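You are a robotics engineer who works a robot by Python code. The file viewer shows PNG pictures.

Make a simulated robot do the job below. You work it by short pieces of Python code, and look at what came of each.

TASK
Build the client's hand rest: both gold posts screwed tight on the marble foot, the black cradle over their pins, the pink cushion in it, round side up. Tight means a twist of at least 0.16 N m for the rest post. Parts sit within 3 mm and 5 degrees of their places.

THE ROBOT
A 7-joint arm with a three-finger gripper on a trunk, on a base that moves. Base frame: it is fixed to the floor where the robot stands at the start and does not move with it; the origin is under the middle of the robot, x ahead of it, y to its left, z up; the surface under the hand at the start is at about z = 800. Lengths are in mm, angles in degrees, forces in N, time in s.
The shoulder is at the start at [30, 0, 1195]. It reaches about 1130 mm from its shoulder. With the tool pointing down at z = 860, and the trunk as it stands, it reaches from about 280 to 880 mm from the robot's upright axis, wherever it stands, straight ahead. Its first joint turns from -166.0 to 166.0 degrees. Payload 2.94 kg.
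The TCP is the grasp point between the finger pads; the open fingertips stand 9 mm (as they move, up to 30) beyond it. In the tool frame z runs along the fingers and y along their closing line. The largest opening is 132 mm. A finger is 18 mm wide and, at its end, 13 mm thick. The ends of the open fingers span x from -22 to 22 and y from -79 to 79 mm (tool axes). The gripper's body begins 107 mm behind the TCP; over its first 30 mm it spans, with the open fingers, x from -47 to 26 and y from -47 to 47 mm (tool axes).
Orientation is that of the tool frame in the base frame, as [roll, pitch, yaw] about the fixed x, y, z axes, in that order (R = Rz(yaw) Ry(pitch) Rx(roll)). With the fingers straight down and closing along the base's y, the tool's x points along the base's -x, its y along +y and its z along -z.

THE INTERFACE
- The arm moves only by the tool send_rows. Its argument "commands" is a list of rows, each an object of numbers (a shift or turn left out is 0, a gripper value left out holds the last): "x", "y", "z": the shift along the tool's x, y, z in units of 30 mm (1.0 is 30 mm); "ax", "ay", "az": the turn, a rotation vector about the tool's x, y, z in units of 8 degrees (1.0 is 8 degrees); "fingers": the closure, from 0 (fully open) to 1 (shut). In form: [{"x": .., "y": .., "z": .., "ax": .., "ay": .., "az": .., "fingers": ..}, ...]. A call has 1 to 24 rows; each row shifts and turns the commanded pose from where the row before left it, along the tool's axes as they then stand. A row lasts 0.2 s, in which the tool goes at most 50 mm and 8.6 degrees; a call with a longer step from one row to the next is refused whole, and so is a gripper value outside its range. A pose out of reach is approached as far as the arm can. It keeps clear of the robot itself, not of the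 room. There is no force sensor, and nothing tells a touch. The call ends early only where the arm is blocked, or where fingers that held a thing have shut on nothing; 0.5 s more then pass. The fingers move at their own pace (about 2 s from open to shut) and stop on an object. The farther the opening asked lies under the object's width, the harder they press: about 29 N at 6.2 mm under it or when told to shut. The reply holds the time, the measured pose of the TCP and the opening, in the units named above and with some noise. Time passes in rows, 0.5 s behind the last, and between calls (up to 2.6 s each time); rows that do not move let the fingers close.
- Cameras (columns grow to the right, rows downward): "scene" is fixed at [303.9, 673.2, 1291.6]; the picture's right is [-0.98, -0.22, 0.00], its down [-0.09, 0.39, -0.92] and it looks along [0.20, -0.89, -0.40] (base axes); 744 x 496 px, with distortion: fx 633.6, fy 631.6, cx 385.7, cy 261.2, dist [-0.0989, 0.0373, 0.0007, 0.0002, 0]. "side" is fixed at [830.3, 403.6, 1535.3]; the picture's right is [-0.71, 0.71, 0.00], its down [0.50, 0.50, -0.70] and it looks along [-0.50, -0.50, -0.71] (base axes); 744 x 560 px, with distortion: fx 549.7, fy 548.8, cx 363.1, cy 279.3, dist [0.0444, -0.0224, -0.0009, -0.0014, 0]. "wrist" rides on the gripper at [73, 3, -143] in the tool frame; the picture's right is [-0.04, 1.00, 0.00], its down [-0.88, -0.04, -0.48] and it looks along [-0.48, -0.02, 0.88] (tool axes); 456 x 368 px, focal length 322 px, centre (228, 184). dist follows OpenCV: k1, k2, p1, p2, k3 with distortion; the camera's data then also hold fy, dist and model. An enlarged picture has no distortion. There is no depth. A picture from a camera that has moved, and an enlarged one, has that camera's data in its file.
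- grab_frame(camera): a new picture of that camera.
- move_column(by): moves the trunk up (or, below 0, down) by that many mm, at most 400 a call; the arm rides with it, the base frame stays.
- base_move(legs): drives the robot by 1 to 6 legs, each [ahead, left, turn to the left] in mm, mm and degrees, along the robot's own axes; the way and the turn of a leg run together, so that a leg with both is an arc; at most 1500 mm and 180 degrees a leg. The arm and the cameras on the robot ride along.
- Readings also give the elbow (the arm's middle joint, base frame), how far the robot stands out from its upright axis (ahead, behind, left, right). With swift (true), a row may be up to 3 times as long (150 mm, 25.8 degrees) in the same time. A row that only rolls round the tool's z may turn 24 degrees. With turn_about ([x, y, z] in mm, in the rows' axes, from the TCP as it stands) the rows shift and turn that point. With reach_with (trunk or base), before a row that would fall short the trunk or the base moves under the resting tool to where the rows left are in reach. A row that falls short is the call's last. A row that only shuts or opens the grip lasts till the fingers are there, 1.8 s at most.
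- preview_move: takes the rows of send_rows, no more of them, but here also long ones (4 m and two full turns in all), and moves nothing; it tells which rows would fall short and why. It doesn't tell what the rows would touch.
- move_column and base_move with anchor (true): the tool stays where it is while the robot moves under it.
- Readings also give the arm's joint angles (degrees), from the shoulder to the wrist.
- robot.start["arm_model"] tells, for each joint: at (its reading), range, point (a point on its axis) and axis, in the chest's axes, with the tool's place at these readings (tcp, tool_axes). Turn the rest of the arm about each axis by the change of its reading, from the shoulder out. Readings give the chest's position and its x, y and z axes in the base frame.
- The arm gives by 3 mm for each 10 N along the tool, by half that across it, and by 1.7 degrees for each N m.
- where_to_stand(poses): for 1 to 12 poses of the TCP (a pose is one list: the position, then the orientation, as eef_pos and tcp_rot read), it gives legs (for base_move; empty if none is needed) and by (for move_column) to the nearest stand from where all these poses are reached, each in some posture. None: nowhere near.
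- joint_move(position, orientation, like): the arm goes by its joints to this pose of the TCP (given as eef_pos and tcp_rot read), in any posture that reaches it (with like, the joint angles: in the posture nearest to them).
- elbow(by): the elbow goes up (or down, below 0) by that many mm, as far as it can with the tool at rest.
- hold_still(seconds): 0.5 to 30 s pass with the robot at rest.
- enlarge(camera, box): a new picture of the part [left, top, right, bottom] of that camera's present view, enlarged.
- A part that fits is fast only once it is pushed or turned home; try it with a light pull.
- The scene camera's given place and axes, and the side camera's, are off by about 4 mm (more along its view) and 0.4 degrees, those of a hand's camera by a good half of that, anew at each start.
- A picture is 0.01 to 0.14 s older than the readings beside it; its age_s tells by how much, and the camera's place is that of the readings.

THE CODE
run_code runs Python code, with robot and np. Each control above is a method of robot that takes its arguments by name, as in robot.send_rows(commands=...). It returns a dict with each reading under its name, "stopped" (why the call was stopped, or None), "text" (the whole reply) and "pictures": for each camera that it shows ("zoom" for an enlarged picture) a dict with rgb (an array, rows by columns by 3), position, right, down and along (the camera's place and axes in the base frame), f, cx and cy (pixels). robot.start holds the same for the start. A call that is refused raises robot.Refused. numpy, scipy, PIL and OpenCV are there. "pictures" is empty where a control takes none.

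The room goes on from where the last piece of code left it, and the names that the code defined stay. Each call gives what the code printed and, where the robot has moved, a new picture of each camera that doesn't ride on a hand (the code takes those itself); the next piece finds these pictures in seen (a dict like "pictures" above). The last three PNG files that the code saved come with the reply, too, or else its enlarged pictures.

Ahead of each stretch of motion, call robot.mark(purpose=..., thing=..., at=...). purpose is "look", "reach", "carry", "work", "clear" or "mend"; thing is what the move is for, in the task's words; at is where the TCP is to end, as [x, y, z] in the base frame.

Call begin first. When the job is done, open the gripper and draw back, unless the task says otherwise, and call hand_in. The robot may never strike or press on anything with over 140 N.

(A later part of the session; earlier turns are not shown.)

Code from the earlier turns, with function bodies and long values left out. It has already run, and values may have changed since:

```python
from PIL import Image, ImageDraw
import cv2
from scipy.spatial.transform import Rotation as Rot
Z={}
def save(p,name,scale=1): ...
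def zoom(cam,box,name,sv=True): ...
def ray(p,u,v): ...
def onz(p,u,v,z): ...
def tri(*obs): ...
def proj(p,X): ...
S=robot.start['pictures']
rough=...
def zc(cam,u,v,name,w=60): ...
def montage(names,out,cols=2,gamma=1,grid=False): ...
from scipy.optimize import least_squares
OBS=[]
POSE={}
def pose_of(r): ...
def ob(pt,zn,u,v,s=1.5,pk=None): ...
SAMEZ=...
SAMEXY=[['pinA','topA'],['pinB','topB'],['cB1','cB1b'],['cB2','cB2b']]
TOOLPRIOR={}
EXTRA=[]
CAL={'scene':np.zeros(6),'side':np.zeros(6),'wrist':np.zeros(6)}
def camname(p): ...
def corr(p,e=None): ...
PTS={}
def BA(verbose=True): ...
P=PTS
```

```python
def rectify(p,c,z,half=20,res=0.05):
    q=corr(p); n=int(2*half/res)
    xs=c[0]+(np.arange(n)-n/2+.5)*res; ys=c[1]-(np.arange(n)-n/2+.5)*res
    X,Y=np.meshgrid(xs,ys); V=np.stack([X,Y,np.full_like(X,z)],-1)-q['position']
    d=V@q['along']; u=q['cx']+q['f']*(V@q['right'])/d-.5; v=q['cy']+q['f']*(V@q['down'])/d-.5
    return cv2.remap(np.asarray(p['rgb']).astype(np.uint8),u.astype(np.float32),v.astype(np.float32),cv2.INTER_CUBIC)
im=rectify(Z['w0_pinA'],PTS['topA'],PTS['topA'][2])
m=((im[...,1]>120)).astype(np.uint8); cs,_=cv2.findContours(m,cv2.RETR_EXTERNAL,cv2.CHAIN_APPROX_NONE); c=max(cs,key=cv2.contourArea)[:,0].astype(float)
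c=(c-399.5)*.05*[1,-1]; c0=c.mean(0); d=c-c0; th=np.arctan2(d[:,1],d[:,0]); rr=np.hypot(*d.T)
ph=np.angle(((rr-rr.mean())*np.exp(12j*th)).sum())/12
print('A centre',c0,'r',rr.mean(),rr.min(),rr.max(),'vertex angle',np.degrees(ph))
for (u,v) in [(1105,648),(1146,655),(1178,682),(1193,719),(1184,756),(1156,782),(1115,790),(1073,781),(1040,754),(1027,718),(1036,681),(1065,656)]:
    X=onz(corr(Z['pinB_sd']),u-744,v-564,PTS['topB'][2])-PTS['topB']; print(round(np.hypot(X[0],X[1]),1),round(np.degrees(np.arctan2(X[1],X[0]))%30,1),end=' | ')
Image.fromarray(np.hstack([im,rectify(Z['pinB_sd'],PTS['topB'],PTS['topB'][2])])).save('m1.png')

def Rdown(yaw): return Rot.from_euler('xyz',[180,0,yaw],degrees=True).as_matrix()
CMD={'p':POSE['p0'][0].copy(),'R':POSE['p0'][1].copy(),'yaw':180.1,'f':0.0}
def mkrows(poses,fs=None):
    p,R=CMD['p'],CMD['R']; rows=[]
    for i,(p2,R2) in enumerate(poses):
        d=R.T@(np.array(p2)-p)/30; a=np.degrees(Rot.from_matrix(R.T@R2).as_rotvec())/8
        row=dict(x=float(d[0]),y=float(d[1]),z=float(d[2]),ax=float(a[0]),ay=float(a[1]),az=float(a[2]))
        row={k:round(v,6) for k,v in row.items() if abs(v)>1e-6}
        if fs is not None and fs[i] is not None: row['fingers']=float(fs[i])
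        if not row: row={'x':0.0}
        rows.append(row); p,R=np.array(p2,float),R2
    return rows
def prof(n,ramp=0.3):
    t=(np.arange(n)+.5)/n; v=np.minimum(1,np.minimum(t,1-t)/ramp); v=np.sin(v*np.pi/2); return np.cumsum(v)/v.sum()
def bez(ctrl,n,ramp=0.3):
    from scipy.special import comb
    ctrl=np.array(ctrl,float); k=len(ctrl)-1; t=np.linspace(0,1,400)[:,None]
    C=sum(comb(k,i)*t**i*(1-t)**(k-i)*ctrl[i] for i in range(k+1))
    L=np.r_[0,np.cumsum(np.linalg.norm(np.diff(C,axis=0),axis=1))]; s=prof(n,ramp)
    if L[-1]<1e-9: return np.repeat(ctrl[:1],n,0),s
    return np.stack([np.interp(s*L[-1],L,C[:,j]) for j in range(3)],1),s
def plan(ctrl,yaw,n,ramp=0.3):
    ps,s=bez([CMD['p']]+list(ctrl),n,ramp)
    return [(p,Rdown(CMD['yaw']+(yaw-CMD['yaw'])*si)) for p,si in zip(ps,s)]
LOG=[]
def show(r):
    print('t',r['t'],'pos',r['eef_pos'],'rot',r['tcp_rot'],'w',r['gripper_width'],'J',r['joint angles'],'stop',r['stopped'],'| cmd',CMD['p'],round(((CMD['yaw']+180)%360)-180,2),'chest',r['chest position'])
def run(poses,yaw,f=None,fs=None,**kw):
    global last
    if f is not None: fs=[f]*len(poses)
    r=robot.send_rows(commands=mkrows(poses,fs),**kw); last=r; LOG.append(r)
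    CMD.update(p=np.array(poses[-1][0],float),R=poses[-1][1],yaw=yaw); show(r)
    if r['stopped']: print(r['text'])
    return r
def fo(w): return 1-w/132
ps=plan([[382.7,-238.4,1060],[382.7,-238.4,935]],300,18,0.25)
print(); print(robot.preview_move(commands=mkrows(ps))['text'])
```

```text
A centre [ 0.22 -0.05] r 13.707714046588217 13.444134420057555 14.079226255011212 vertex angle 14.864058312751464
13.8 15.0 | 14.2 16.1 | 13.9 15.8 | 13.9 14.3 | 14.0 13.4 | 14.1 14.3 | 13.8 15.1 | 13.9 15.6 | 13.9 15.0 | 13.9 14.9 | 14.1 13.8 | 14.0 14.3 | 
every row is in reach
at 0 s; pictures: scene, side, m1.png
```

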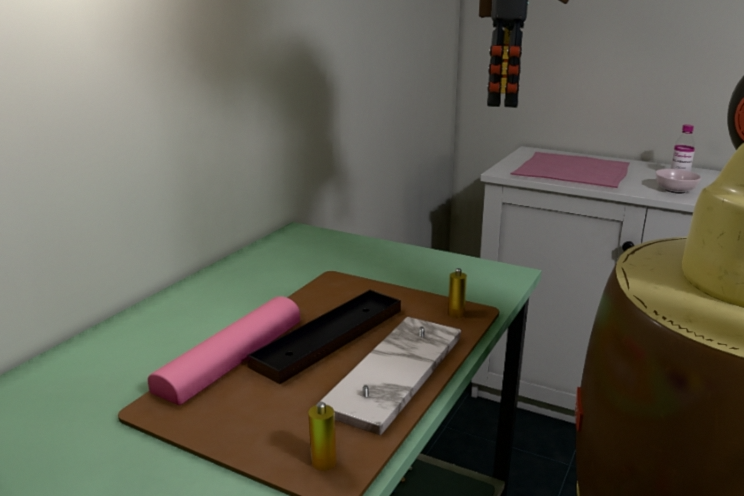

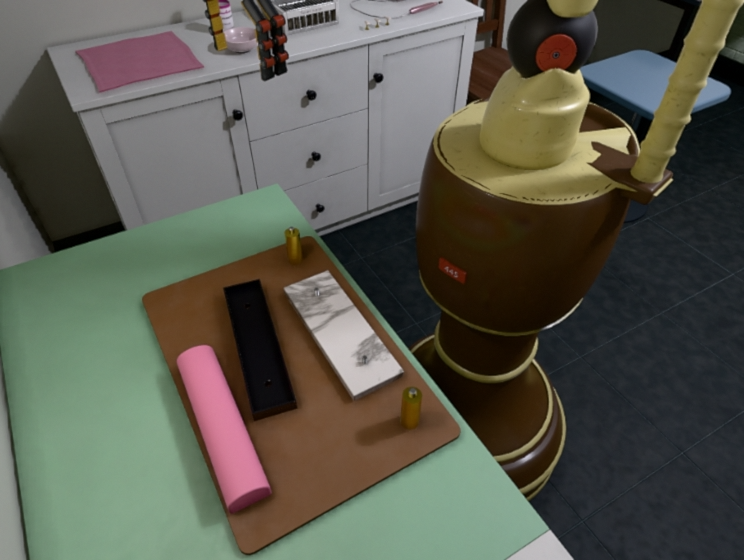

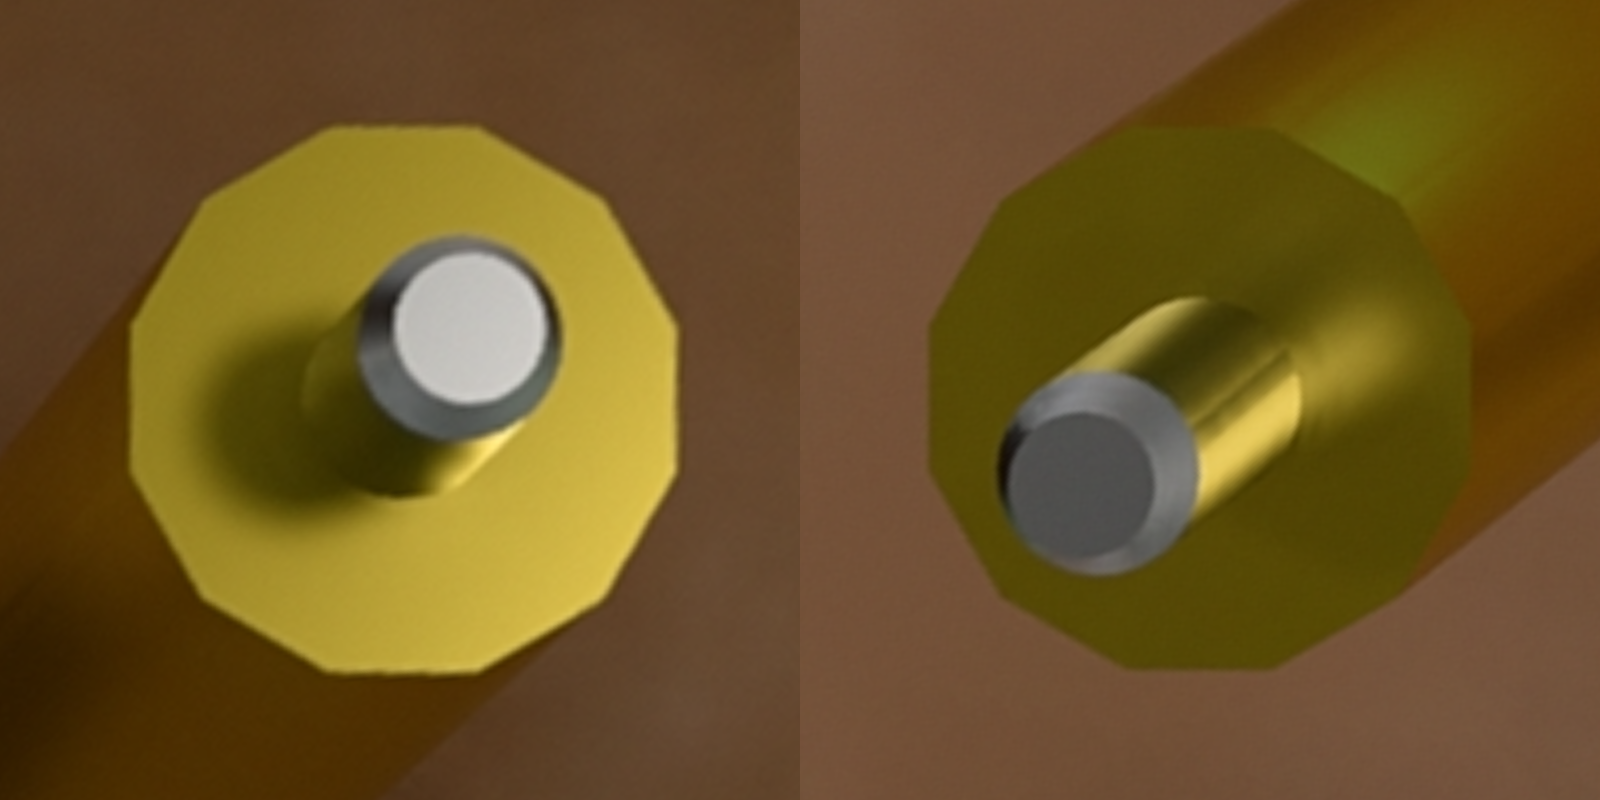

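```python
zc('scene',506,75,'g0_sc',110); zc('scene',510,22,'g0b_sc',66); zc('side',272,50,'g0_sd',90); zc('side',216,32,'g0b_sd',70)
ps=plan([[382.7,-238.4,1060],[382.7,-238.4,935]],300,19,0.22)
rows=mkrows(ps); print(max(np.linalg.norm([r.get(k,0) for k in('ax','ay','az')])*8 for r in rows))
robot.mark(purpose='reach',thing='gold post (right)',at=[382.7,-238.4,862])
r=run(ps,300,f=fo(60))
POSE['p1']=pose_of(r)
w=robot.grab_frame(camera='wrist')['pictures']['wrist']; Z['w1']=w; save(w,'w',2)
for n in ['pinA','studA','holeA']: print(n,proj(corr(w),PTS[n]))
```

```text
7.497624
t 5.0 pos [381.9, -239.4, 936.4] rot [179.9, 0.0, -60.3] w 60.0 J [34.3, 2.6, 40.8, 108.9, 0.0, 27.7, -154.0] stop None | cmd [ 382.7 -238.4  935. ] -60 chest [2.7, -1.5, 1193.0]
pinA [224.66 137.6 ]
studA [130.08 201.08]
holeA [39.54 72.74]
at 5 s; pictures: scene, side, w.png
```

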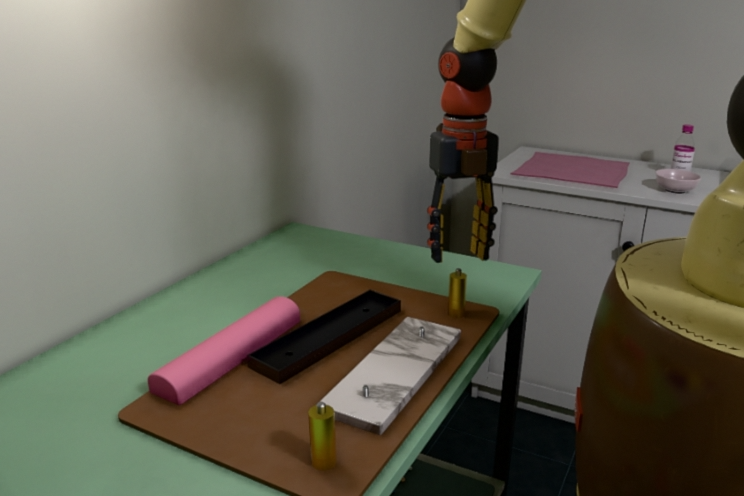

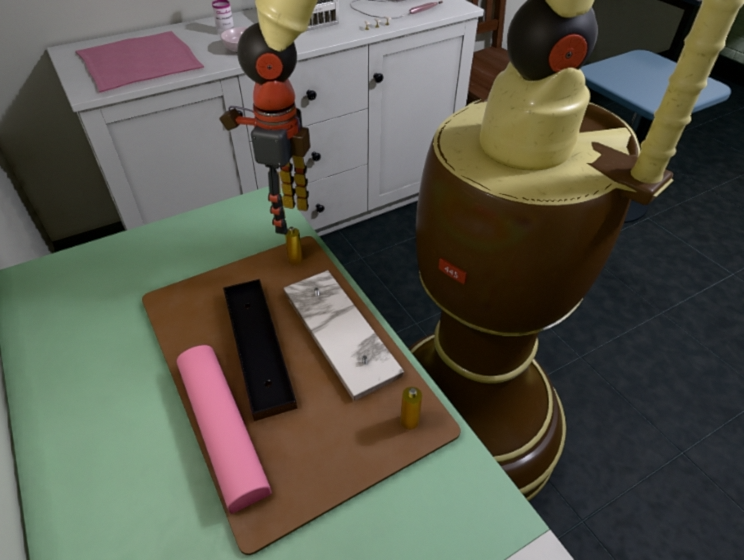

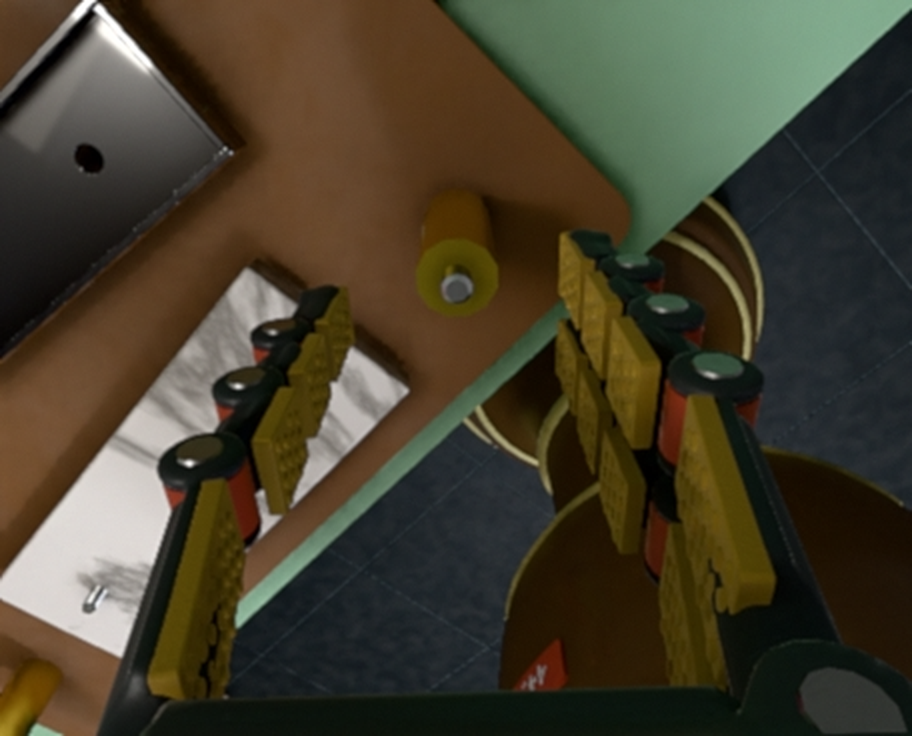

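```python
zc('wrist',228,130,'w1_pinA',76); zc('wrist',45,79,'w1_hole',76); zc('wrist',47,300,'w1_studB',76); zc('wrist',125,100,'w1_c',110)
montage(['w1_pinA','w1_hole','w1_studB','w1_c'],'m1')
zc('scene',462,232,'g1_sc',100); zc('side',286,204,'g1_sd',90)
montage(['g1_sc','g1_sd','g0_sc','g0_sd'],'m2',gamma=0.7)
montage(['g0b_sc','g0b_sd'],'m3',gamma=0.7)
for n in ['w1','w1_pinA','w1_hole']: print(Z[n]['position'],Z[n]['along']*100)
```

```text
m1 tile 456 368
m2 tile 744 564
m3 tile 744 564
[ 414.4 -303.1 1080.6] [-22.08  42.42 -87.83]
[ 414.4 -303.1 1080.6] [-22.08  42.42 -87.83]
[ 414.4 -303.1 1080.6] [-22.08  42.42 -87.83]
at 5 s; pictures: m1.png, m2.png, m3.png
```

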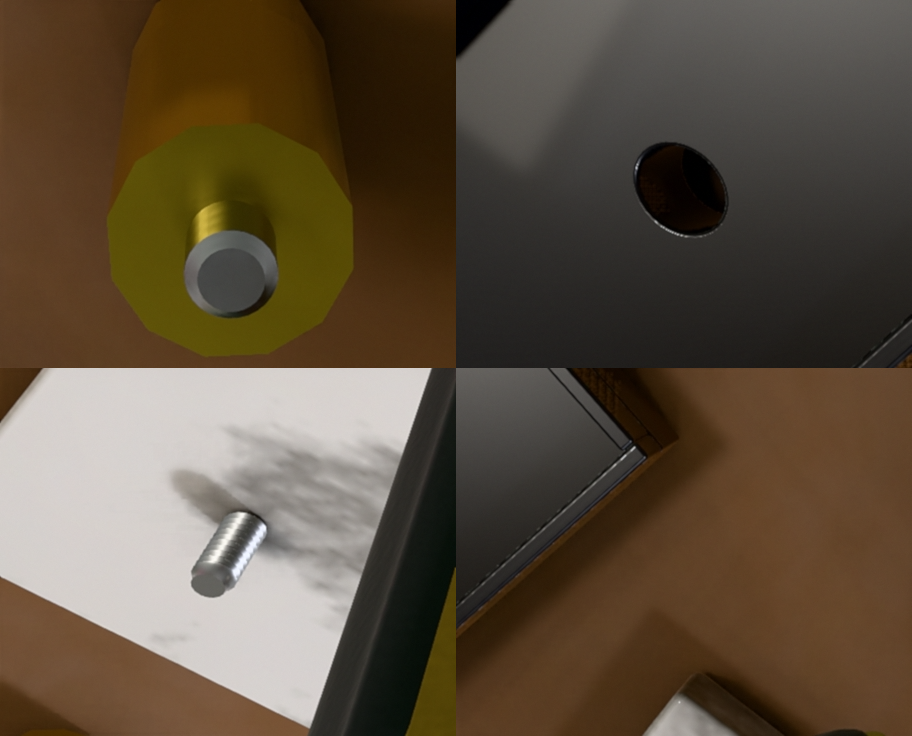

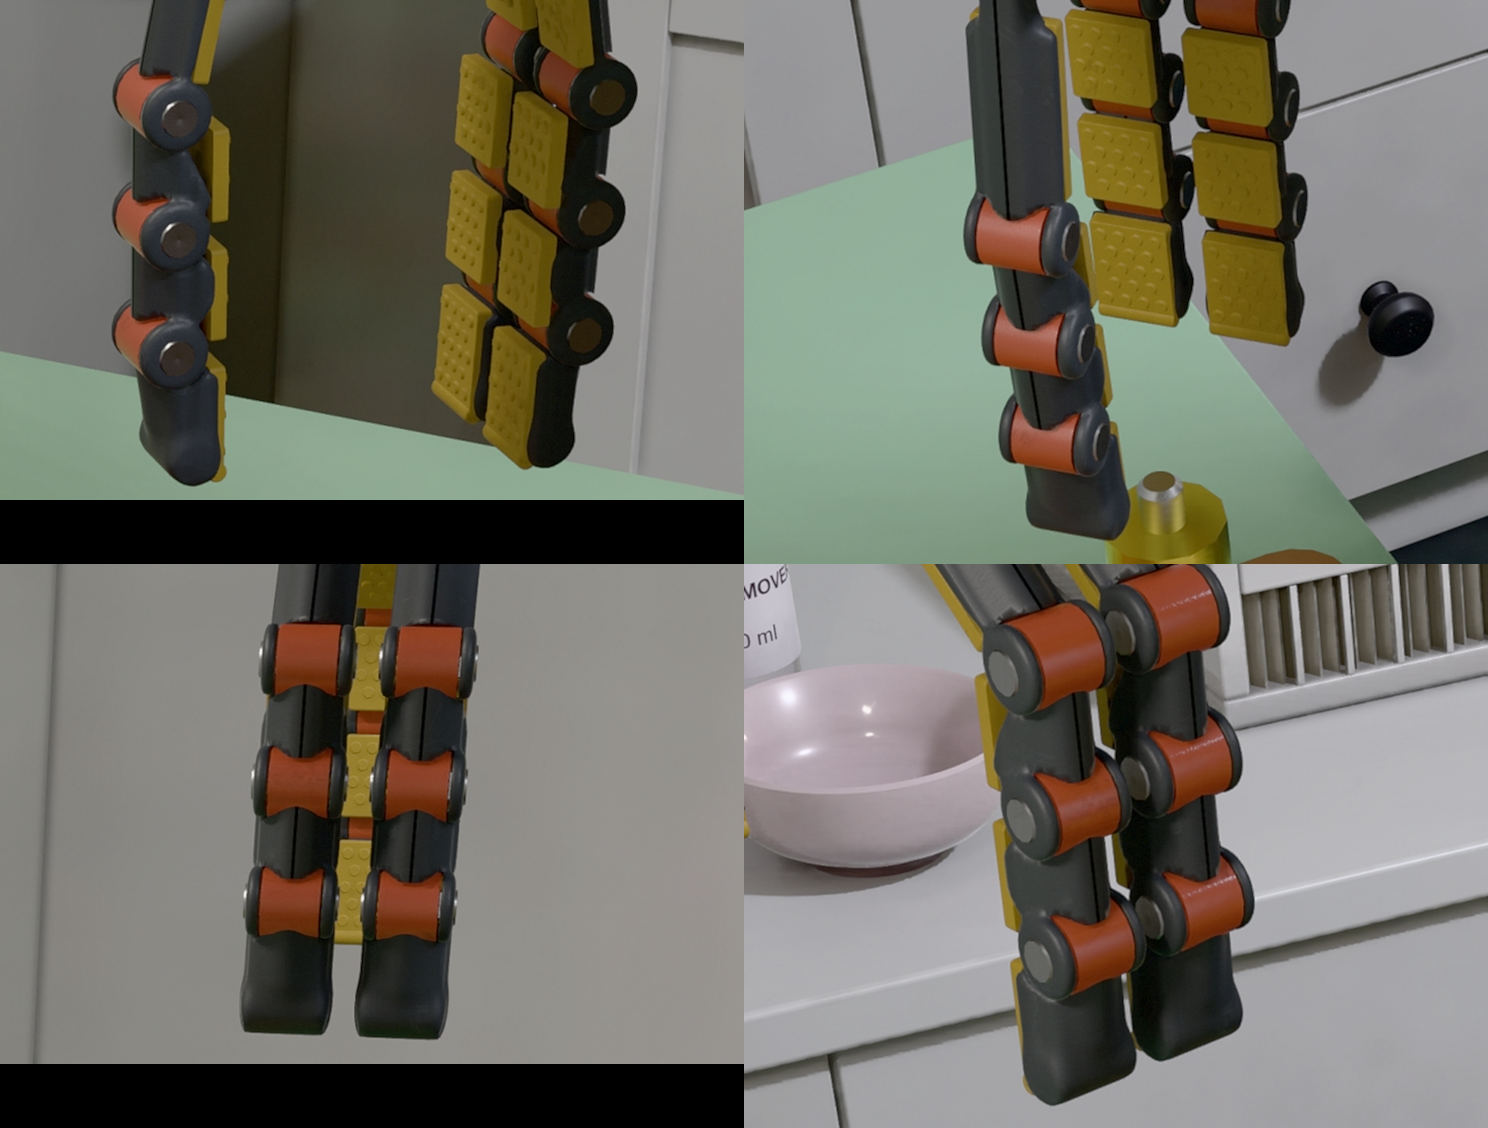

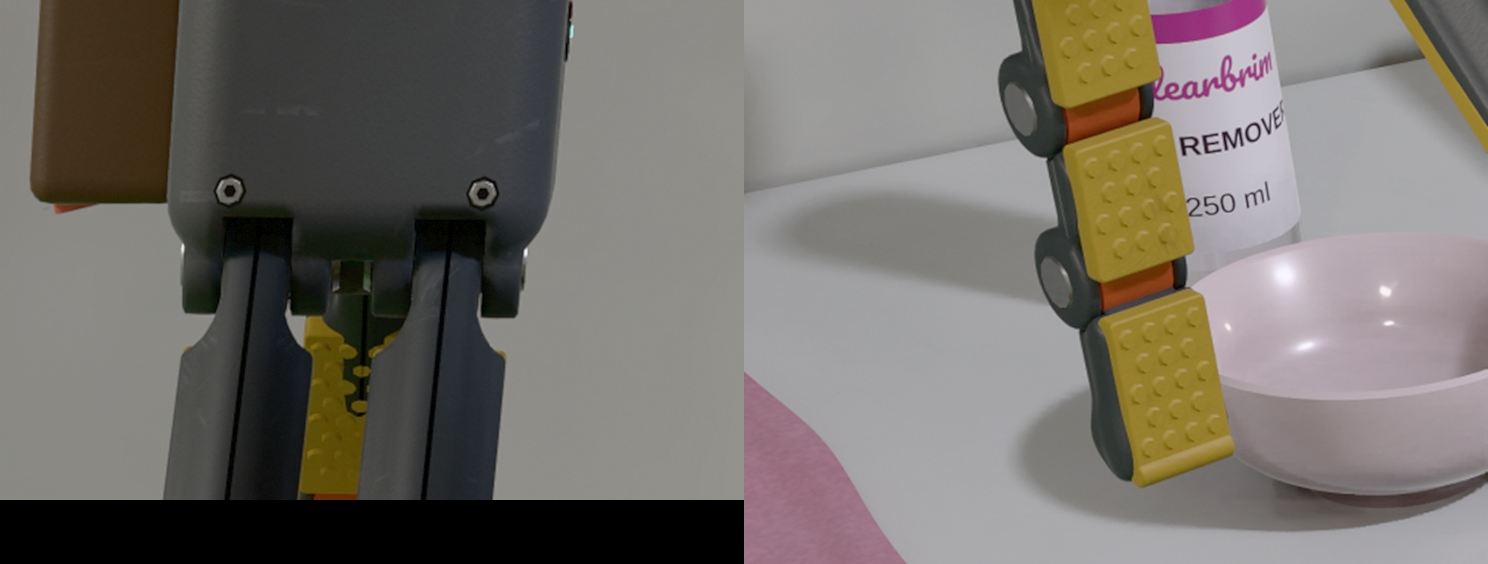

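```python
ob('pinA','w1_pinA',230.7,280.3,1.5,'p1');ob('topA','w1_pinA',230.7,240,2,'p1');ob('holeA','w1_hole',681-456,189.5,1.5,'p1');ob('studB','w1_studB',208,584.5-368,1.5,'p1');ob('cA2','w1_c',647-456,455-368,2.5,'p1')
BA(); 
zc('wrist',120,197,'w1_s',110); zc('wrist',337,158,'w1_d',110)
montage(['w1_s','w1_d'],'m1',gamma=.7); im=Image.open('m1.png'); im.resize((im.width*2,im.height*2),Image.LANCZOS).save('m1.png')
```

```text
cost 20.255847334369726 n 59
scene [ 3.31 -1.78 -6.43  0.24  0.27 -0.15] [1.96 1.96 3.17 0.08 0.11 0.11]
side [-1.15 -0.02  5.01  0.06 -0.24  0.  ] [2.33 2.15 3.19 0.13 0.14 0.13]
wrist [ 0.62 -1.79 -1.37  0.07 -0.01  0.11] [0.66 0.93 1.59 0.08 0.1  0.11]
cA1 [ 527.77 -256.1   828.62] [0.76 0.7  2.05]
cA2 [ 469.12 -227.85  828.62] [0.61 0.59 2.05]
cB1 [645.54 -13.92 828.63] [1.15 1.16 2.06]
cB1b [645.55 -13.91 807.87] [1.15 1.16 2.13]
cB2 [586.53  14.57 828.62] [1.01 1.15 2.06]
cB2b [586.54  14.58 807.89] [1.01 1.15 2.13]
holeA [ 520.21 -197.22  819.82] [0.71 0.63 2.05]
holeB [594.33 -44.44 819.82] [0.97 1.01 2.06]
mA1 [ 450.13 -184.79  822.88] [0.73 1.02 2.05]
mA2 [ 363.86 -161.6   822.87] [0.62 0.81 2.05]
mB1 [517.62  65.98 822.88] [1.09 1.38 2.05]
mB2 [431.89  88.57 822.9 ] [0.94 1.37 2.05]
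pinA [ 379.3  -237.97  888.74] [0.4  0.44 1.92]
pinB [483.79 147.8  888.74] [0.94 1.43 1.92]
studA [ 418.95 -129.83  837.73] [0.56 0.7  1.98]
studB [463.39  34.23 837.74] [0.78 1.11 1.98]
topA [ 379.32 -237.97  877.56] [0.4  0.44 1.94]
topB [483.79 147.8  877.54] [0.94 1.43 1.94]
p0 [-0.01  0.05  0.02  0.01  0.   -0.02]
p1 [ 0.05 -0.04 -0.03  0.01 -0.    0.01]
[]
m1 tile 456 368
at 5 s; pictures: m1.png
```

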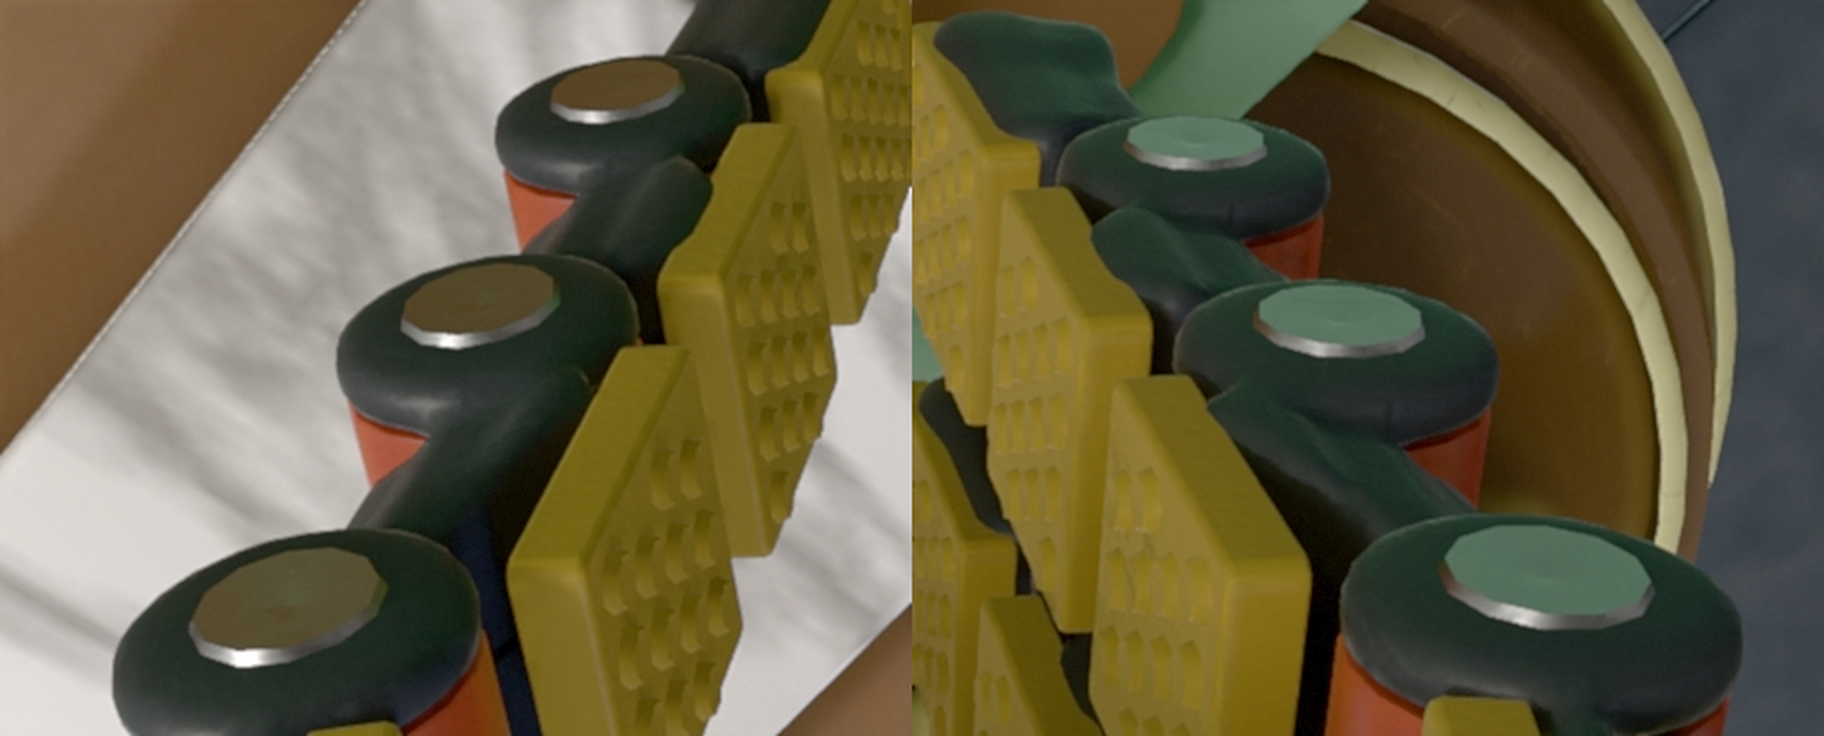

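```python
for i,(u,v) in enumerate([(290,599),(480,298),(617,84)]): ob(f'T_sp{i}','w1_s',u/2,v/2,1.5,'p1'); TOOLPRIOR[f'T_sp{i}']=([11,-40,-50+27*i],[20,20,30])
for i,(u,v) in enumerate([(1548,571),(1339,314),(1196,137)]): ob(f'T_dp{i}','w1_d',(u-912)/2,v/2,1.5,'p1'); TOOLPRIOR[f'T_dp{i}']=([24,40,-50+27*i],[20,20,30])
for i,(u,v) in enumerate([(180,118.5),(179,240),(178,357.5)]): ob(f'T_sm{i}','g1_sc',u,v,1.5,'p1'); TOOLPRIOR[f'T_sm{i}']=([-11,-40,-50+27*i],[20,20,30])
for i,(u,v) in enumerate([(606,95),(596,217),(584.5,335)]): ob(f'T_dm{i}','g1_sc',u,v,1.5,'p1'); TOOLPRIOR[f'T_dm{i}']=([-24,40,-50+27*i],[20,20,30])
for i,(u,v) in enumerate([(1073,243),(1088,343),(1102,439)]): ob(f'T_sm{i}','g1_sd',u-744,v,2.5,'p1')
for i,(u,v) in [(1,(1292,104)),(2,(1301,207))]: ob(f'T_dm{i}','g1_sd',u-744,v,3,'p1')
def sym(P):
    r=[]
    for i in range(3):
        for k in 'sd': r+=list((P[f'T_{k}p{i}']*[-1,1,1]-P[f'T_{k}m{i}'])/.1)
        r+=[(P[f'T_sp{i}'][1]+P[f'T_dp{i}'][1])/.4,(P[f'T_sp{i}'][2]-P[f'T_dp{i}'][2])/.3]
    for k in 'sd':
        for i in (1,2): r.append((P[f'T_{k}p{i}'][0]-P[f'T_{k}p0'][0])/.5)
    return r
EXTRA.append(sym); BA()
print('tip',tri((corr(Z['g1_sc']),525,467),(corr(Z['g1_sd']),1288-744,344)))
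print('tip',tri((corr(Z['g1_sc']),470,422),(corr(Z['g1_sd']),1177-744,325)))
```

```text
cost 33.09562049541688 n 121
scene [ 1.75 -1.97 -7.    0.25  0.32 -0.12] [1.71 1.75 2.91 0.08 0.1  0.09]
side [-2.39  0.16  3.7   0.05 -0.21  0.05] [2.1  1.97 2.93 0.11 0.13 0.12]
wrist [-0.06 -2.78 -2.02 -0.03 -0.03  0.21] [0.23 0.84 1.51 0.07 0.07 0.09]
T_dm0 [-23.32  44.06 -52.53] [0.35 0.25 1.73]
T_dm1 [-23.37  43.48 -26.43] [0.33 0.25 1.76]
T_dm2 [-23.37  42.88  -0.47] [0.32 0.25 1.78]
T_dp0 [ 23.33  44.07 -52.52] [0.33 0.24 1.73]
T_dp1 [ 23.36  43.47 -26.42] [0.32 0.24 1.76]
T_dp2 [23.35 42.87 -0.48] [0.3  0.23 1.78]
T_sm0 [-10.64 -44.08 -52.38] [0.31 0.26 1.72]
T_sm1 [-10.64 -43.39 -26.4 ] [0.31 0.25 1.75]
T_sm2 [-10.62 -42.62  -0.54] [0.29 0.25 1.77]
T_sp0 [ 10.63 -44.07 -52.4 ] [0.3  0.25 1.72]
T_sp1 [ 10.63 -43.4  -26.41] [0.3  0.24 1.75]
T_sp2 [ 10.62 -42.63  -0.53] [0.29 0.24 1.77]
cA1 [ 528.6  -256.71  828.51] [0.6  0.58 1.94]
cA2 [ 469.86 -228.34  828.51] [0.46 0.46 1.94]
cB1 [646.72 -14.34 828.52] [0.95 0.97 1.94]
cB1b [646.74 -14.34 807.74] [0.95 0.97 2.01]
cB2 [587.67  14.25 828.51] [0.83 0.97 1.94]
cB2b [587.68  14.25 807.76] [0.83 0.97 2.01]
holeA [ 521.05 -197.75  819.69] [0.53 0.46 1.94]
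holeB [595.43 -44.85 819.69] [0.79 0.82 1.94]
mA1 [ 450.93 -185.2   822.78] [0.61 0.93 1.93]
mA2 [ 364.58 -161.88  822.77] [0.53 0.66 1.93]
mB1 [518.74  65.78 822.78] [0.95 1.22 1.93]
mB2 [432.93  88.5  822.8 ] [0.8  1.2  1.93]
pinA [ 379.87 -238.36  888.63] [0.29 0.31 1.81]
pinB [484.93 147.7  888.64] [0.77 1.25 1.8 ]
studA [ 419.78 -130.11  837.67] [0.41 0.52 1.87]
studB [464.43  34.09 837.68] [0.61 0.93 1.86]
topA [ 379.88 -238.36  877.46] [0.3  0.31 1.82]
topB [484.93 147.71 877.44] [0.77 1.25 1.82]
p0 [ 0.29  0.07  0.06  0.01 -0.03 -0.04]
p1 [-0.28 -0.06 -0.08 -0.02 -0.01  0.02]
[('T_dm1', 'g1_sd', [-0.3, 2.7])]
tip (array([ 342.87, -235.95,  907.7 ]), [0.16, 0.16])
tip (array([ 356.08, -258.08,  907.83]), [0.05, 0.05])
at 5 s; pictures: none, as the robot has not moved
```

```python
def off(): return np.array(last['eef_pos'])-CMD['p']
o=off()+[-.2,0,0]; print(o)
tgt=np.array([379.9,-238.4,858])
robot.mark(purpose='reach',thing='gold post (right)',at=tgt.tolist())
ps=plan([tgt-o+[0,0,50],tgt-o],300.2,7,0.4)
r=run(ps,300.2,fs=[None]*3+[fo(44)]*4)
POSE['p2']=pose_of(r)
u,v=proj(corr(robot.grab_frame(camera='wrist')['pictures']['wrist']),PTS['topA']); print(u,v)
zc('wrist',u,v-15,'w2_pinA',150); print(proj(corr(Z['w2_pinA']),PTS['pinA']),proj(corr(Z['w2_pinA']),PTS['topA']))
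save(Z['w2_pinA'],'w',2)
```

```text
[-1.  -1.   1.4]
t 6.8 pos [380.9, -237.4, 857.7] rot [-179.9, -0.1, -59.8] w 44.1 J [34.3, 10.1, 45.9, 105.4, 0.2, 18.4, -154.7] stop None | cmd [ 380.9 -237.4  856.6] -59.8 chest [4.3, -1.4, 1193.6]
228.5874402599737 201.17298436180016
[229.97 273.61] [229.79 231.61]
at 7 s; pictures: scene, side, w.png
```

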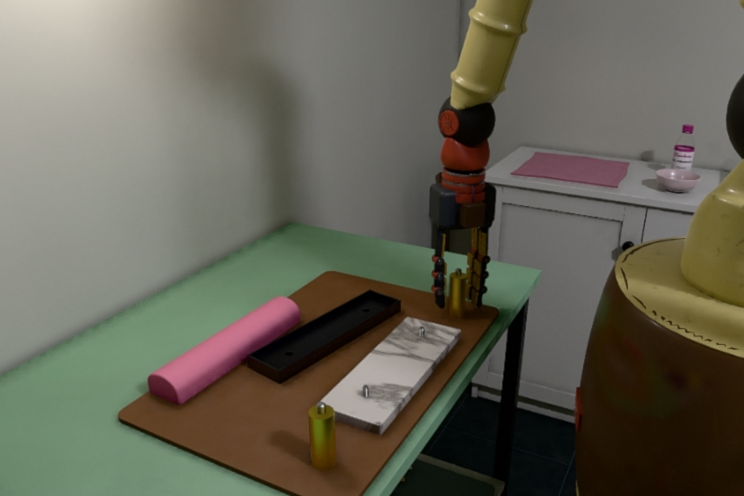

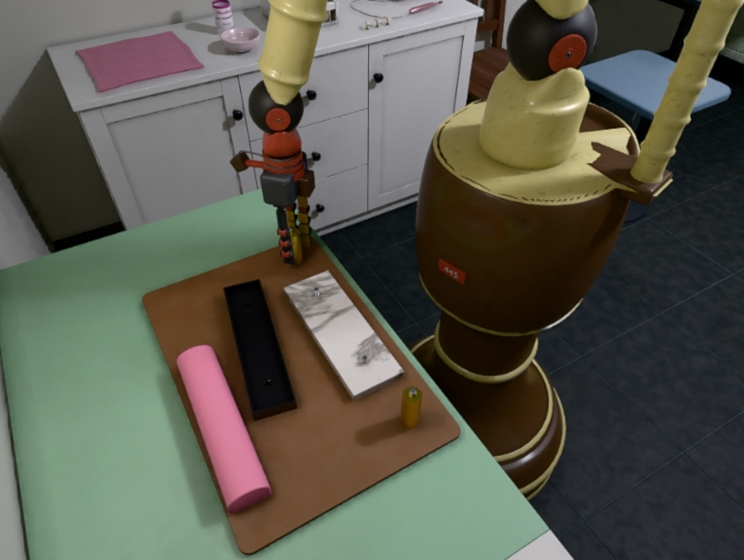

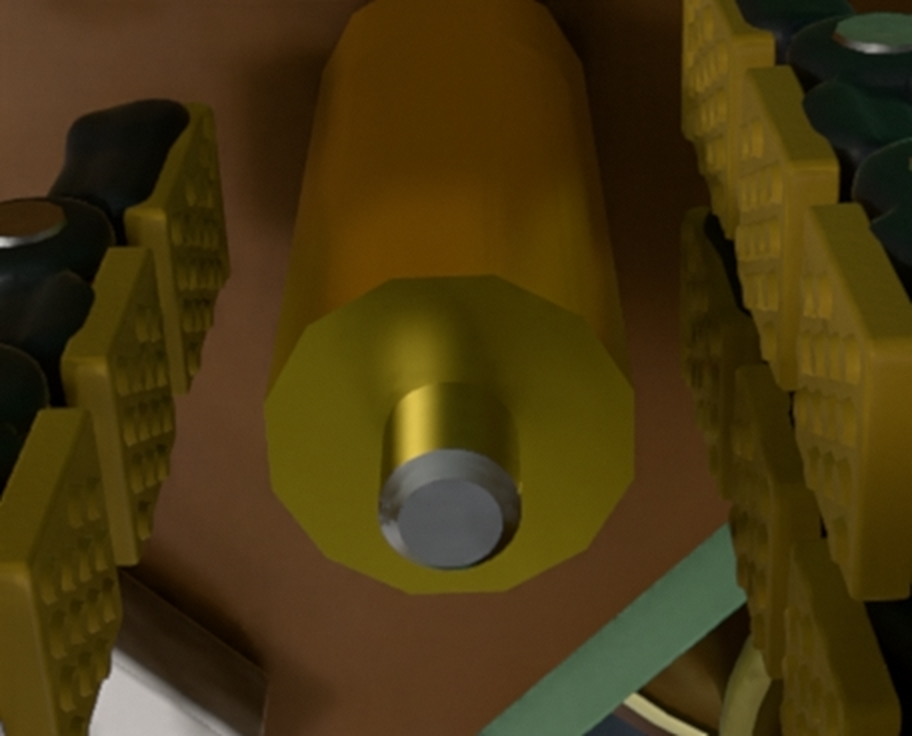

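```python
ob('pinA','w2_pinA',451/2,523/2,1,'p2');ob('topA','w2_pinA',450/2,424/2,1.5,'p2')
zc('scene',460,285,'g2_sc',100); zc('side',293,240,'g2_sd',80)
montage(['g2_sc','g2_sd'],'m2',gamma=0.7)
w=robot.grab_frame(camera='wrist')['pictures']['wrist']; Z['w2']=w; save(w,'w',2)
for n in ['pinA','studA','holeA','studB','mA2']: print(n,proj(corr(w),PTS[n]))
for r in LOG: print(r['text'])
```

```text
m2 tile 744 564
pinA [228.65 214.99]
studA [102.21 268.57]
holeA [-25.02 104.23]
studB [ -4.84 378.29]
mA2 [197.93 250.97]
t: 5.0
eef_pos: [381.9, -239.4, 936.4]
tcp_rot: [179.9, 0.0, -60.3]
gripper_width: 60.0
joint angles: [34.3, 2.6, 40.8, 108.9, 0.0, 27.7, -154.0]
elbow: [188.3, -109.4, 1554.2]
joints allow a turn about the tool's z of: [320.0, -10.0]
trunk travel left (down, up): [-259.0, 281.0]
robot x, y, heading: [-2.4, 0.9, 0.1]
stands out: [449.0, 270.0, 270.0, 329.0]
chest position: [2.7, -1.5, 1193.0]
chest axes: [[1.0, 0.0, -0.003], [0.0, 1.0, 0.0008], [0.003, -0.0008, 1.0]]
t: 6.8
eef_pos: [380.9, -237.4, 857.7]
tcp_rot: [-179.9, -0.1, -59.8]
gripper_width: 44.1
joint angles: [34.3, 10.1, 45.9, 105.4, 0.2, 18.4, -154.7]
elbow: [234.8, -141.7, 1503.6]
joints allow a turn about the tool's z of: [320.0, -10.0]
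trunk travel left (down, up): [-259.0, 281.0]
robot x, y, heading: [-2.4, 0.9, 0.1]
stands out: [444.0, 270.0, 270.0, 327.0]
chest position: [4.3, -1.4, 1193.6]
chest axes: [[1.0, 0.0, -0.0035], [0.0, 1.0, 0.0012], [0.0035, -0.0012, 1.0]]
at 7 s; pictures: m2.png, w.png
```

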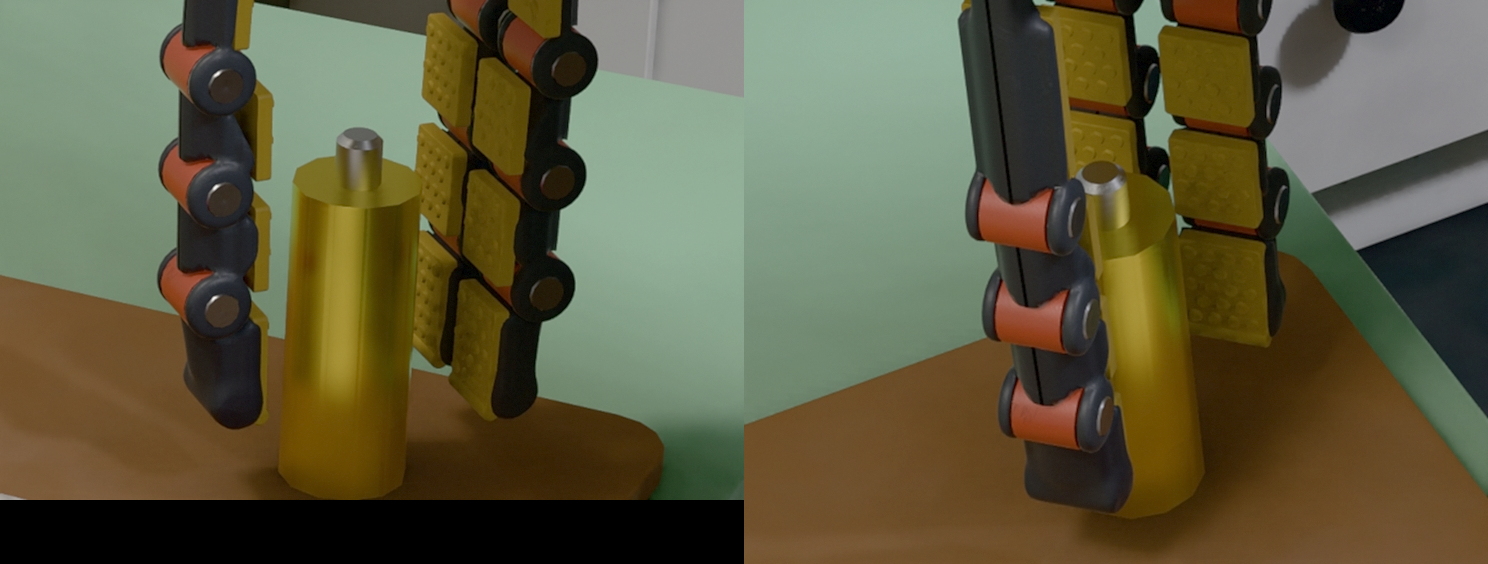

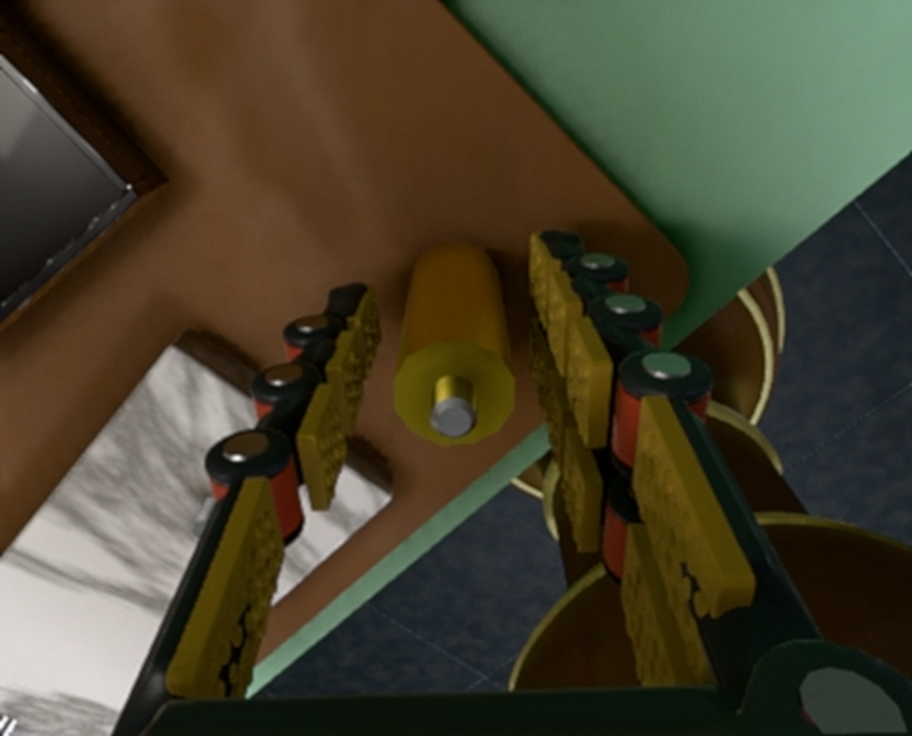

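```python
import inspect
for i,(u,v) in enumerate([(226,86.5),(223.5,200.5),(221,311.5)]): ob(f'T_2sm{i}','g2_sc',u,v,1.5,'p2'); TOOLPRIOR[f'T_2sm{i}']=([-11,-35,-50+27*i],[20,20,30])
for i,(u,v) in enumerate([(569,68),(558,182.5),(547,293)]): ob(f'T_2dm{i}','g2_sc',u,v,1.5,'p2'); TOOLPRIOR[f'T_2dm{i}']=([-24,35,-50+27*i],[20,20,30])
for i,(u,v) in enumerate([(1078,217),(1093,319),(1107,417)]): ob(f'T_2sm{i}','g2_sd',u-744,v,2.5,'p2')
for i,(u,v) in [(1,(1275,102)),(2,(1283,206))]: ob(f'T_2dm{i}','g2_sd',u-744,v,3,'p2')
def sym2(P):
    r=[]
    for i in range(3):
        r+=list((P[f'T_2sm{i}']-P[f'T_sm{i}']-[0,7.95,.7])/[.1,.2,.3])
        r+=list((P[f'T_2dm{i}']-P[f'T_dm{i}']-[0,-7.95,.7])/[.1,.2,.3])
    return r
EXTRA.append(sym2)
PSIG=np.array([.6,.6,.6,.1,.1,.1])
def BA(verbose=True,only=None):
    names=sorted({o[0] for o in OBS}); pks=sorted({o[6] for o in OBS if o[6]})
    x0=[*CAL['scene'],*CAL['side'],*CAL['wrist']]
    for n in names:
        if n in PTS: X=PTS[n]
        else:
            oo=[o for o in OBS if o[0]==n]
            if n.startswith('T_'): X=np.zeros(3) if n not in TOOLPRIOR else np.array(TOOLPRIOR[n][0],float)
            else: X=tri(*[(corr(Z[o[1]]),o[3],o[4]) for o in oo])[0] if len(oo)>1 else onz(corr(Z[oo[0][1]]),oo[0][3],oo[0][4],825)
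        x0+=list(X)
    x0+=[0]*(6*len(pks))
    def unpack(x):
        C={'scene':x[:6],'side':x[6:12],'wrist':x[12:18]}
        P={n:x[18+3*i:21+3*i] for i,n in enumerate(names)}
        k=18+3*len(names)
        D={n:x[k+6*i:k+6*i+6] for i,n in enumerate(pks)}
        return C,P,D
    def res(x,det=False):
        C,P,D=unpack(x); r=[]; dd=[]; cache={}
        DR={k:Rot.from_rotvec(np.radians(d[3:])).as_matrix() for k,d in D.items()}
        for pt,zn,cam,u,v,s,pk in OBS:
            if zn not in cache:
                q=corr(Z[zn],C[cam])
                if cam=='wrist':
                    t,R=POSE[pk]; dR=DR[pk]
                    q['position']=t+D[pk][:3]+dR@(q['position']-t)
                    for a in ('right','down','along'): q[a]=dR@q[a]
                cache[zn]=q
            q=cache[zn]; X=P[pt]
            if pt.startswith('T_'):
                t,R=POSE[pk]; X=t+D[pk][:3]+DR[pk]@R@X
            e=proj(q,X)-[u,v]; r+=list(e/s); dd.append((pt,zn,e))
        for c in ('scene','side'): r+=list(C[c]/[3,3,5,.3,.3,.3])
        r+=list(C['wrist']/[1.8,1.8,3,.17,.17,.17])
        for k in pks: r+=list(D[k]/PSIG)
        for g in SAMEZ:
            g=[n for n in g if n in P]
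            r+=[(P[n][2]-P[g[0]][2])/.15 for n in g[1:]]
        for a,b in SAMEXY: r+=list((P[a][:2]-P[b][:2])/.1)
        for n,(m,sg) in TOOLPRIOR.items():
            if n in P: r+=list((P[n]-m)/np.array(sg))
        for f in EXTRA: r+=list(np.atleast_1d(f(P)))
        return dd if det else np.array(r)
    sol=least_squares(res,np.array(x0,float),method='lm')
    C,P,D=unpack(sol.x); CAL.update(C); PTS.update(P); DP.update(D)
    sd=np.sqrt(np.diag(np.linalg.pinv(sol.jac.T@sol.jac))); Cs,Ps,Ds=unpack(sd)
    if verbose:
        print('cost',2*sol.cost,'n',len(sol.fun)-len(sol.x))
        for c in C: print(c,C[c],Cs[c])
        for n in (only or names): print(n,P[n],Ps[n])
        for k in pks: print(k,D[k])
        print([(a,b,e.round(1).tolist()) for a,b,e in res(sol.x,True) if np.abs(e).max()>2.5])
DP={}
def tpose(pk):
    t,R=POSE[pk]; d=DP[pk]; return t+d[:3],Rot.from_rotvec(np.radians(d[3:])).as_matrix()@R
BA(only=['pinA','topA','studA','studB','pinB','cB1b','mA1','T_sm2'])
t,R=tpose('p2'); print(t,R.T@(PTS['topA']-t),R.T@(PTS['topA']-[0,0,70]-t))
```

```text
cost 70.60305414091022 n 165
scene [ 2.35 -1.98 -6.71  0.2   0.26 -0.16] [1.75 1.82 2.85 0.07 0.1  0.09]
side [-4.92 -0.11  3.51 -0.   -0.08 -0.05] [2.02 1.98 2.9  0.11 0.12 0.11]
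wrist [ 0.13 -2.34 -1.17  0.08 -0.11  0.16] [0.25 0.91 1.62 0.08 0.08 0.09]
pinA [ 380.34 -238.65  887.84] [0.39 0.4  1.9 ]
topA [ 380.4  -238.7   876.21] [0.4  0.4  1.91]
studA [ 420.2  -130.41  836.66] [0.48 0.56 1.95]
studB [464.72  33.69 836.65] [0.65 0.93 1.95]
pinB [485.18 147.24 887.8 ] [0.8  1.23 1.89]
cB1b [647.28 -14.6  806.57] [0.96 0.97 2.07]
mA1 [ 451.43 -185.3   821.85] [0.66 0.95 2.  ]
T_sm2 [ -9.99 -42.73   0.4 ] [0.25 0.23 1.89]
p0 [ 0.67  0.07  0.18  0.05 -0.08 -0.04]
p1 [ 0.04 -0.62 -0.43 -0.07 -0.07  0.04]
p2 [-0.72  0.68  0.17 -0.   -0.   -0.02]
[('T_sm0', 'g1_sd', [-2.8, -3.0]), ('T_sm1', 'g1_sd', [-2.6, -0.2]), ('T_dm1', 'g1_sd', [-2.2, 2.5]), ('T_dm2', 'g1_sd', [-3.4, 0.3]), ('topA', 'w2_pinA', [0.6, 5.4]), ('T_2sm0', 'g2_sd', [3.7, 1.5]), ('T_2sm1', 'g2_sd', [2.8, 1.2]), ('T_2dm1', 'g2_sd', [2.8, 2.0])]
[ 380.18 -236.72  857.87] [  1.85   0.78 -18.34] [ 1.72  0.9  51.66]
at 7 s; pictures: none, as the robot has not moved
```

```python
OBS[:]=[o for o in OBS if not(o[0]=='topA' and o[1]=='w2_pinA')]; ob('topA','w2_pinA',451/2,436/2,1.5,'p2')
PSIG=np.array([.8,.8,.8,.12,.12,.12])
BA(only=['pinA','topA','studA','studB','pinB','cB1b','mA1','T_sm2'])
t,R=tpose('p2'); print(t,R.T@(PTS['topA']-t),R.T@(PTS['topA']-[0,0,70]-t))
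am=robot.start['arm_model']
def fk(J):
    p=np.array(am['tcp'],float); R=np.array(am['tool_axes']).T
    for i in range(6,-1,-1):
        Q=Rot.from_rotvec(np.array(am['axis'][i])*np.radians(J[i]-am['at'][i])).as_matrix(); c=np.array(am['point'][i]); p=c+Q@(p-c); R=Q@R
    return p,R
for r in [robot.start]+LOG:
    p,R=fk(r['joint angles']); A=np.array(r['chest axes']).T; print(np.array(r['chest position'])+A@p,r['eef_pos'])
```

```text
cost 47.52730996361044 n 165
scene [ 2.53 -1.79 -6.53  0.22  0.25 -0.15] [1.79 1.84 2.96 0.08 0.1  0.09]
side [-4.36 -0.27  3.8  -0.01 -0.11 -0.03] [2.04 1.99 2.98 0.11 0.12 0.11]
wrist [ 0.1  -2.37 -1.28  0.09 -0.1   0.15] [0.27 0.91 1.63 0.09 0.09 0.1 ]
pinA [ 380.29 -238.59  887.8 ] [0.5  0.51 1.92]
topA [ 380.32 -238.6   876.5 ] [0.5  0.51 1.94]
studA [ 420.13 -130.34  836.79] [0.58 0.65 1.98]
studB [464.63  33.71 836.77] [0.72 0.99 1.98]
pinB [485.07 147.25 887.79] [0.86 1.3  1.92]
cB1b [647.13 -14.58 806.76] [1.04 1.03 2.11]
mA1 [ 451.36 -185.26  821.97] [0.74 1.   2.04]
T_sm2 [-10.09 -42.73   0.25] [0.25 0.23 1.9 ]
p0 [ 0.79  0.1   0.19  0.05 -0.07 -0.04]
p1 [-0.04 -0.49 -0.43 -0.06 -0.06  0.05]
p2 [-0.71  0.61  0.11 -0.02 -0.01 -0.02]
[('T_sm0', 'g1_sd', [-2.5, -2.9]), ('T_dm2', 'g1_sd', [-3.0, 0.3]), ('T_2sm0', 'g2_sd', [3.4, 1.5]), ('T_2sm1', 'g2_sd', [2.6, 1.2]), ('T_2dm1', 'g2_sd', [2.6, 2.0])]
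[ 380.19 -236.79  857.81] [  1.67   0.76 -18.68] [ 1.52  0.89 51.32]
[ 330.85 -369.83 1145.56] [333.3, -370.8, 1144.3]
[ 378.83 -238.29  937.07] [381.9, -239.4, 936.4]
[ 378.04 -236.26  859.02] [380.9, -237.4, 857.7]
at 7 s; pictures: none, as the robot has not moved
```

```python
p=CMD['p']+[0.1,-1.8,0]
r=run([(p,Rdown(300)),(p,Rdown(300))],300,fs=[None,fo(20)])
POSE['p3']=pose_of(r)
zc('wrist',228,175,'w3_pinA',150); zc('scene',460,290,'g3_sc',100); zc('side',293,240,'g3_sd',80)
montage(['g3_sc','g3_sd'],'m2',gamma=0.7); save(Z['w3_pinA'],'w',2)
```

```text
t 8.6 pos [380.0, -239.1, 857.1] rot [-180.0, 0.1, -60.0] w 27.0 J [34.6, 10.2, 45.7, 105.2, 0.4, 18.7, -154.9] stop None | cmd [ 381.  -239.2  856.6] -60 chest [4.4, -1.2, 1193.6]
m2 tile 744 564
at 9 s; pictures: scene, side, m2.png, w.png
```

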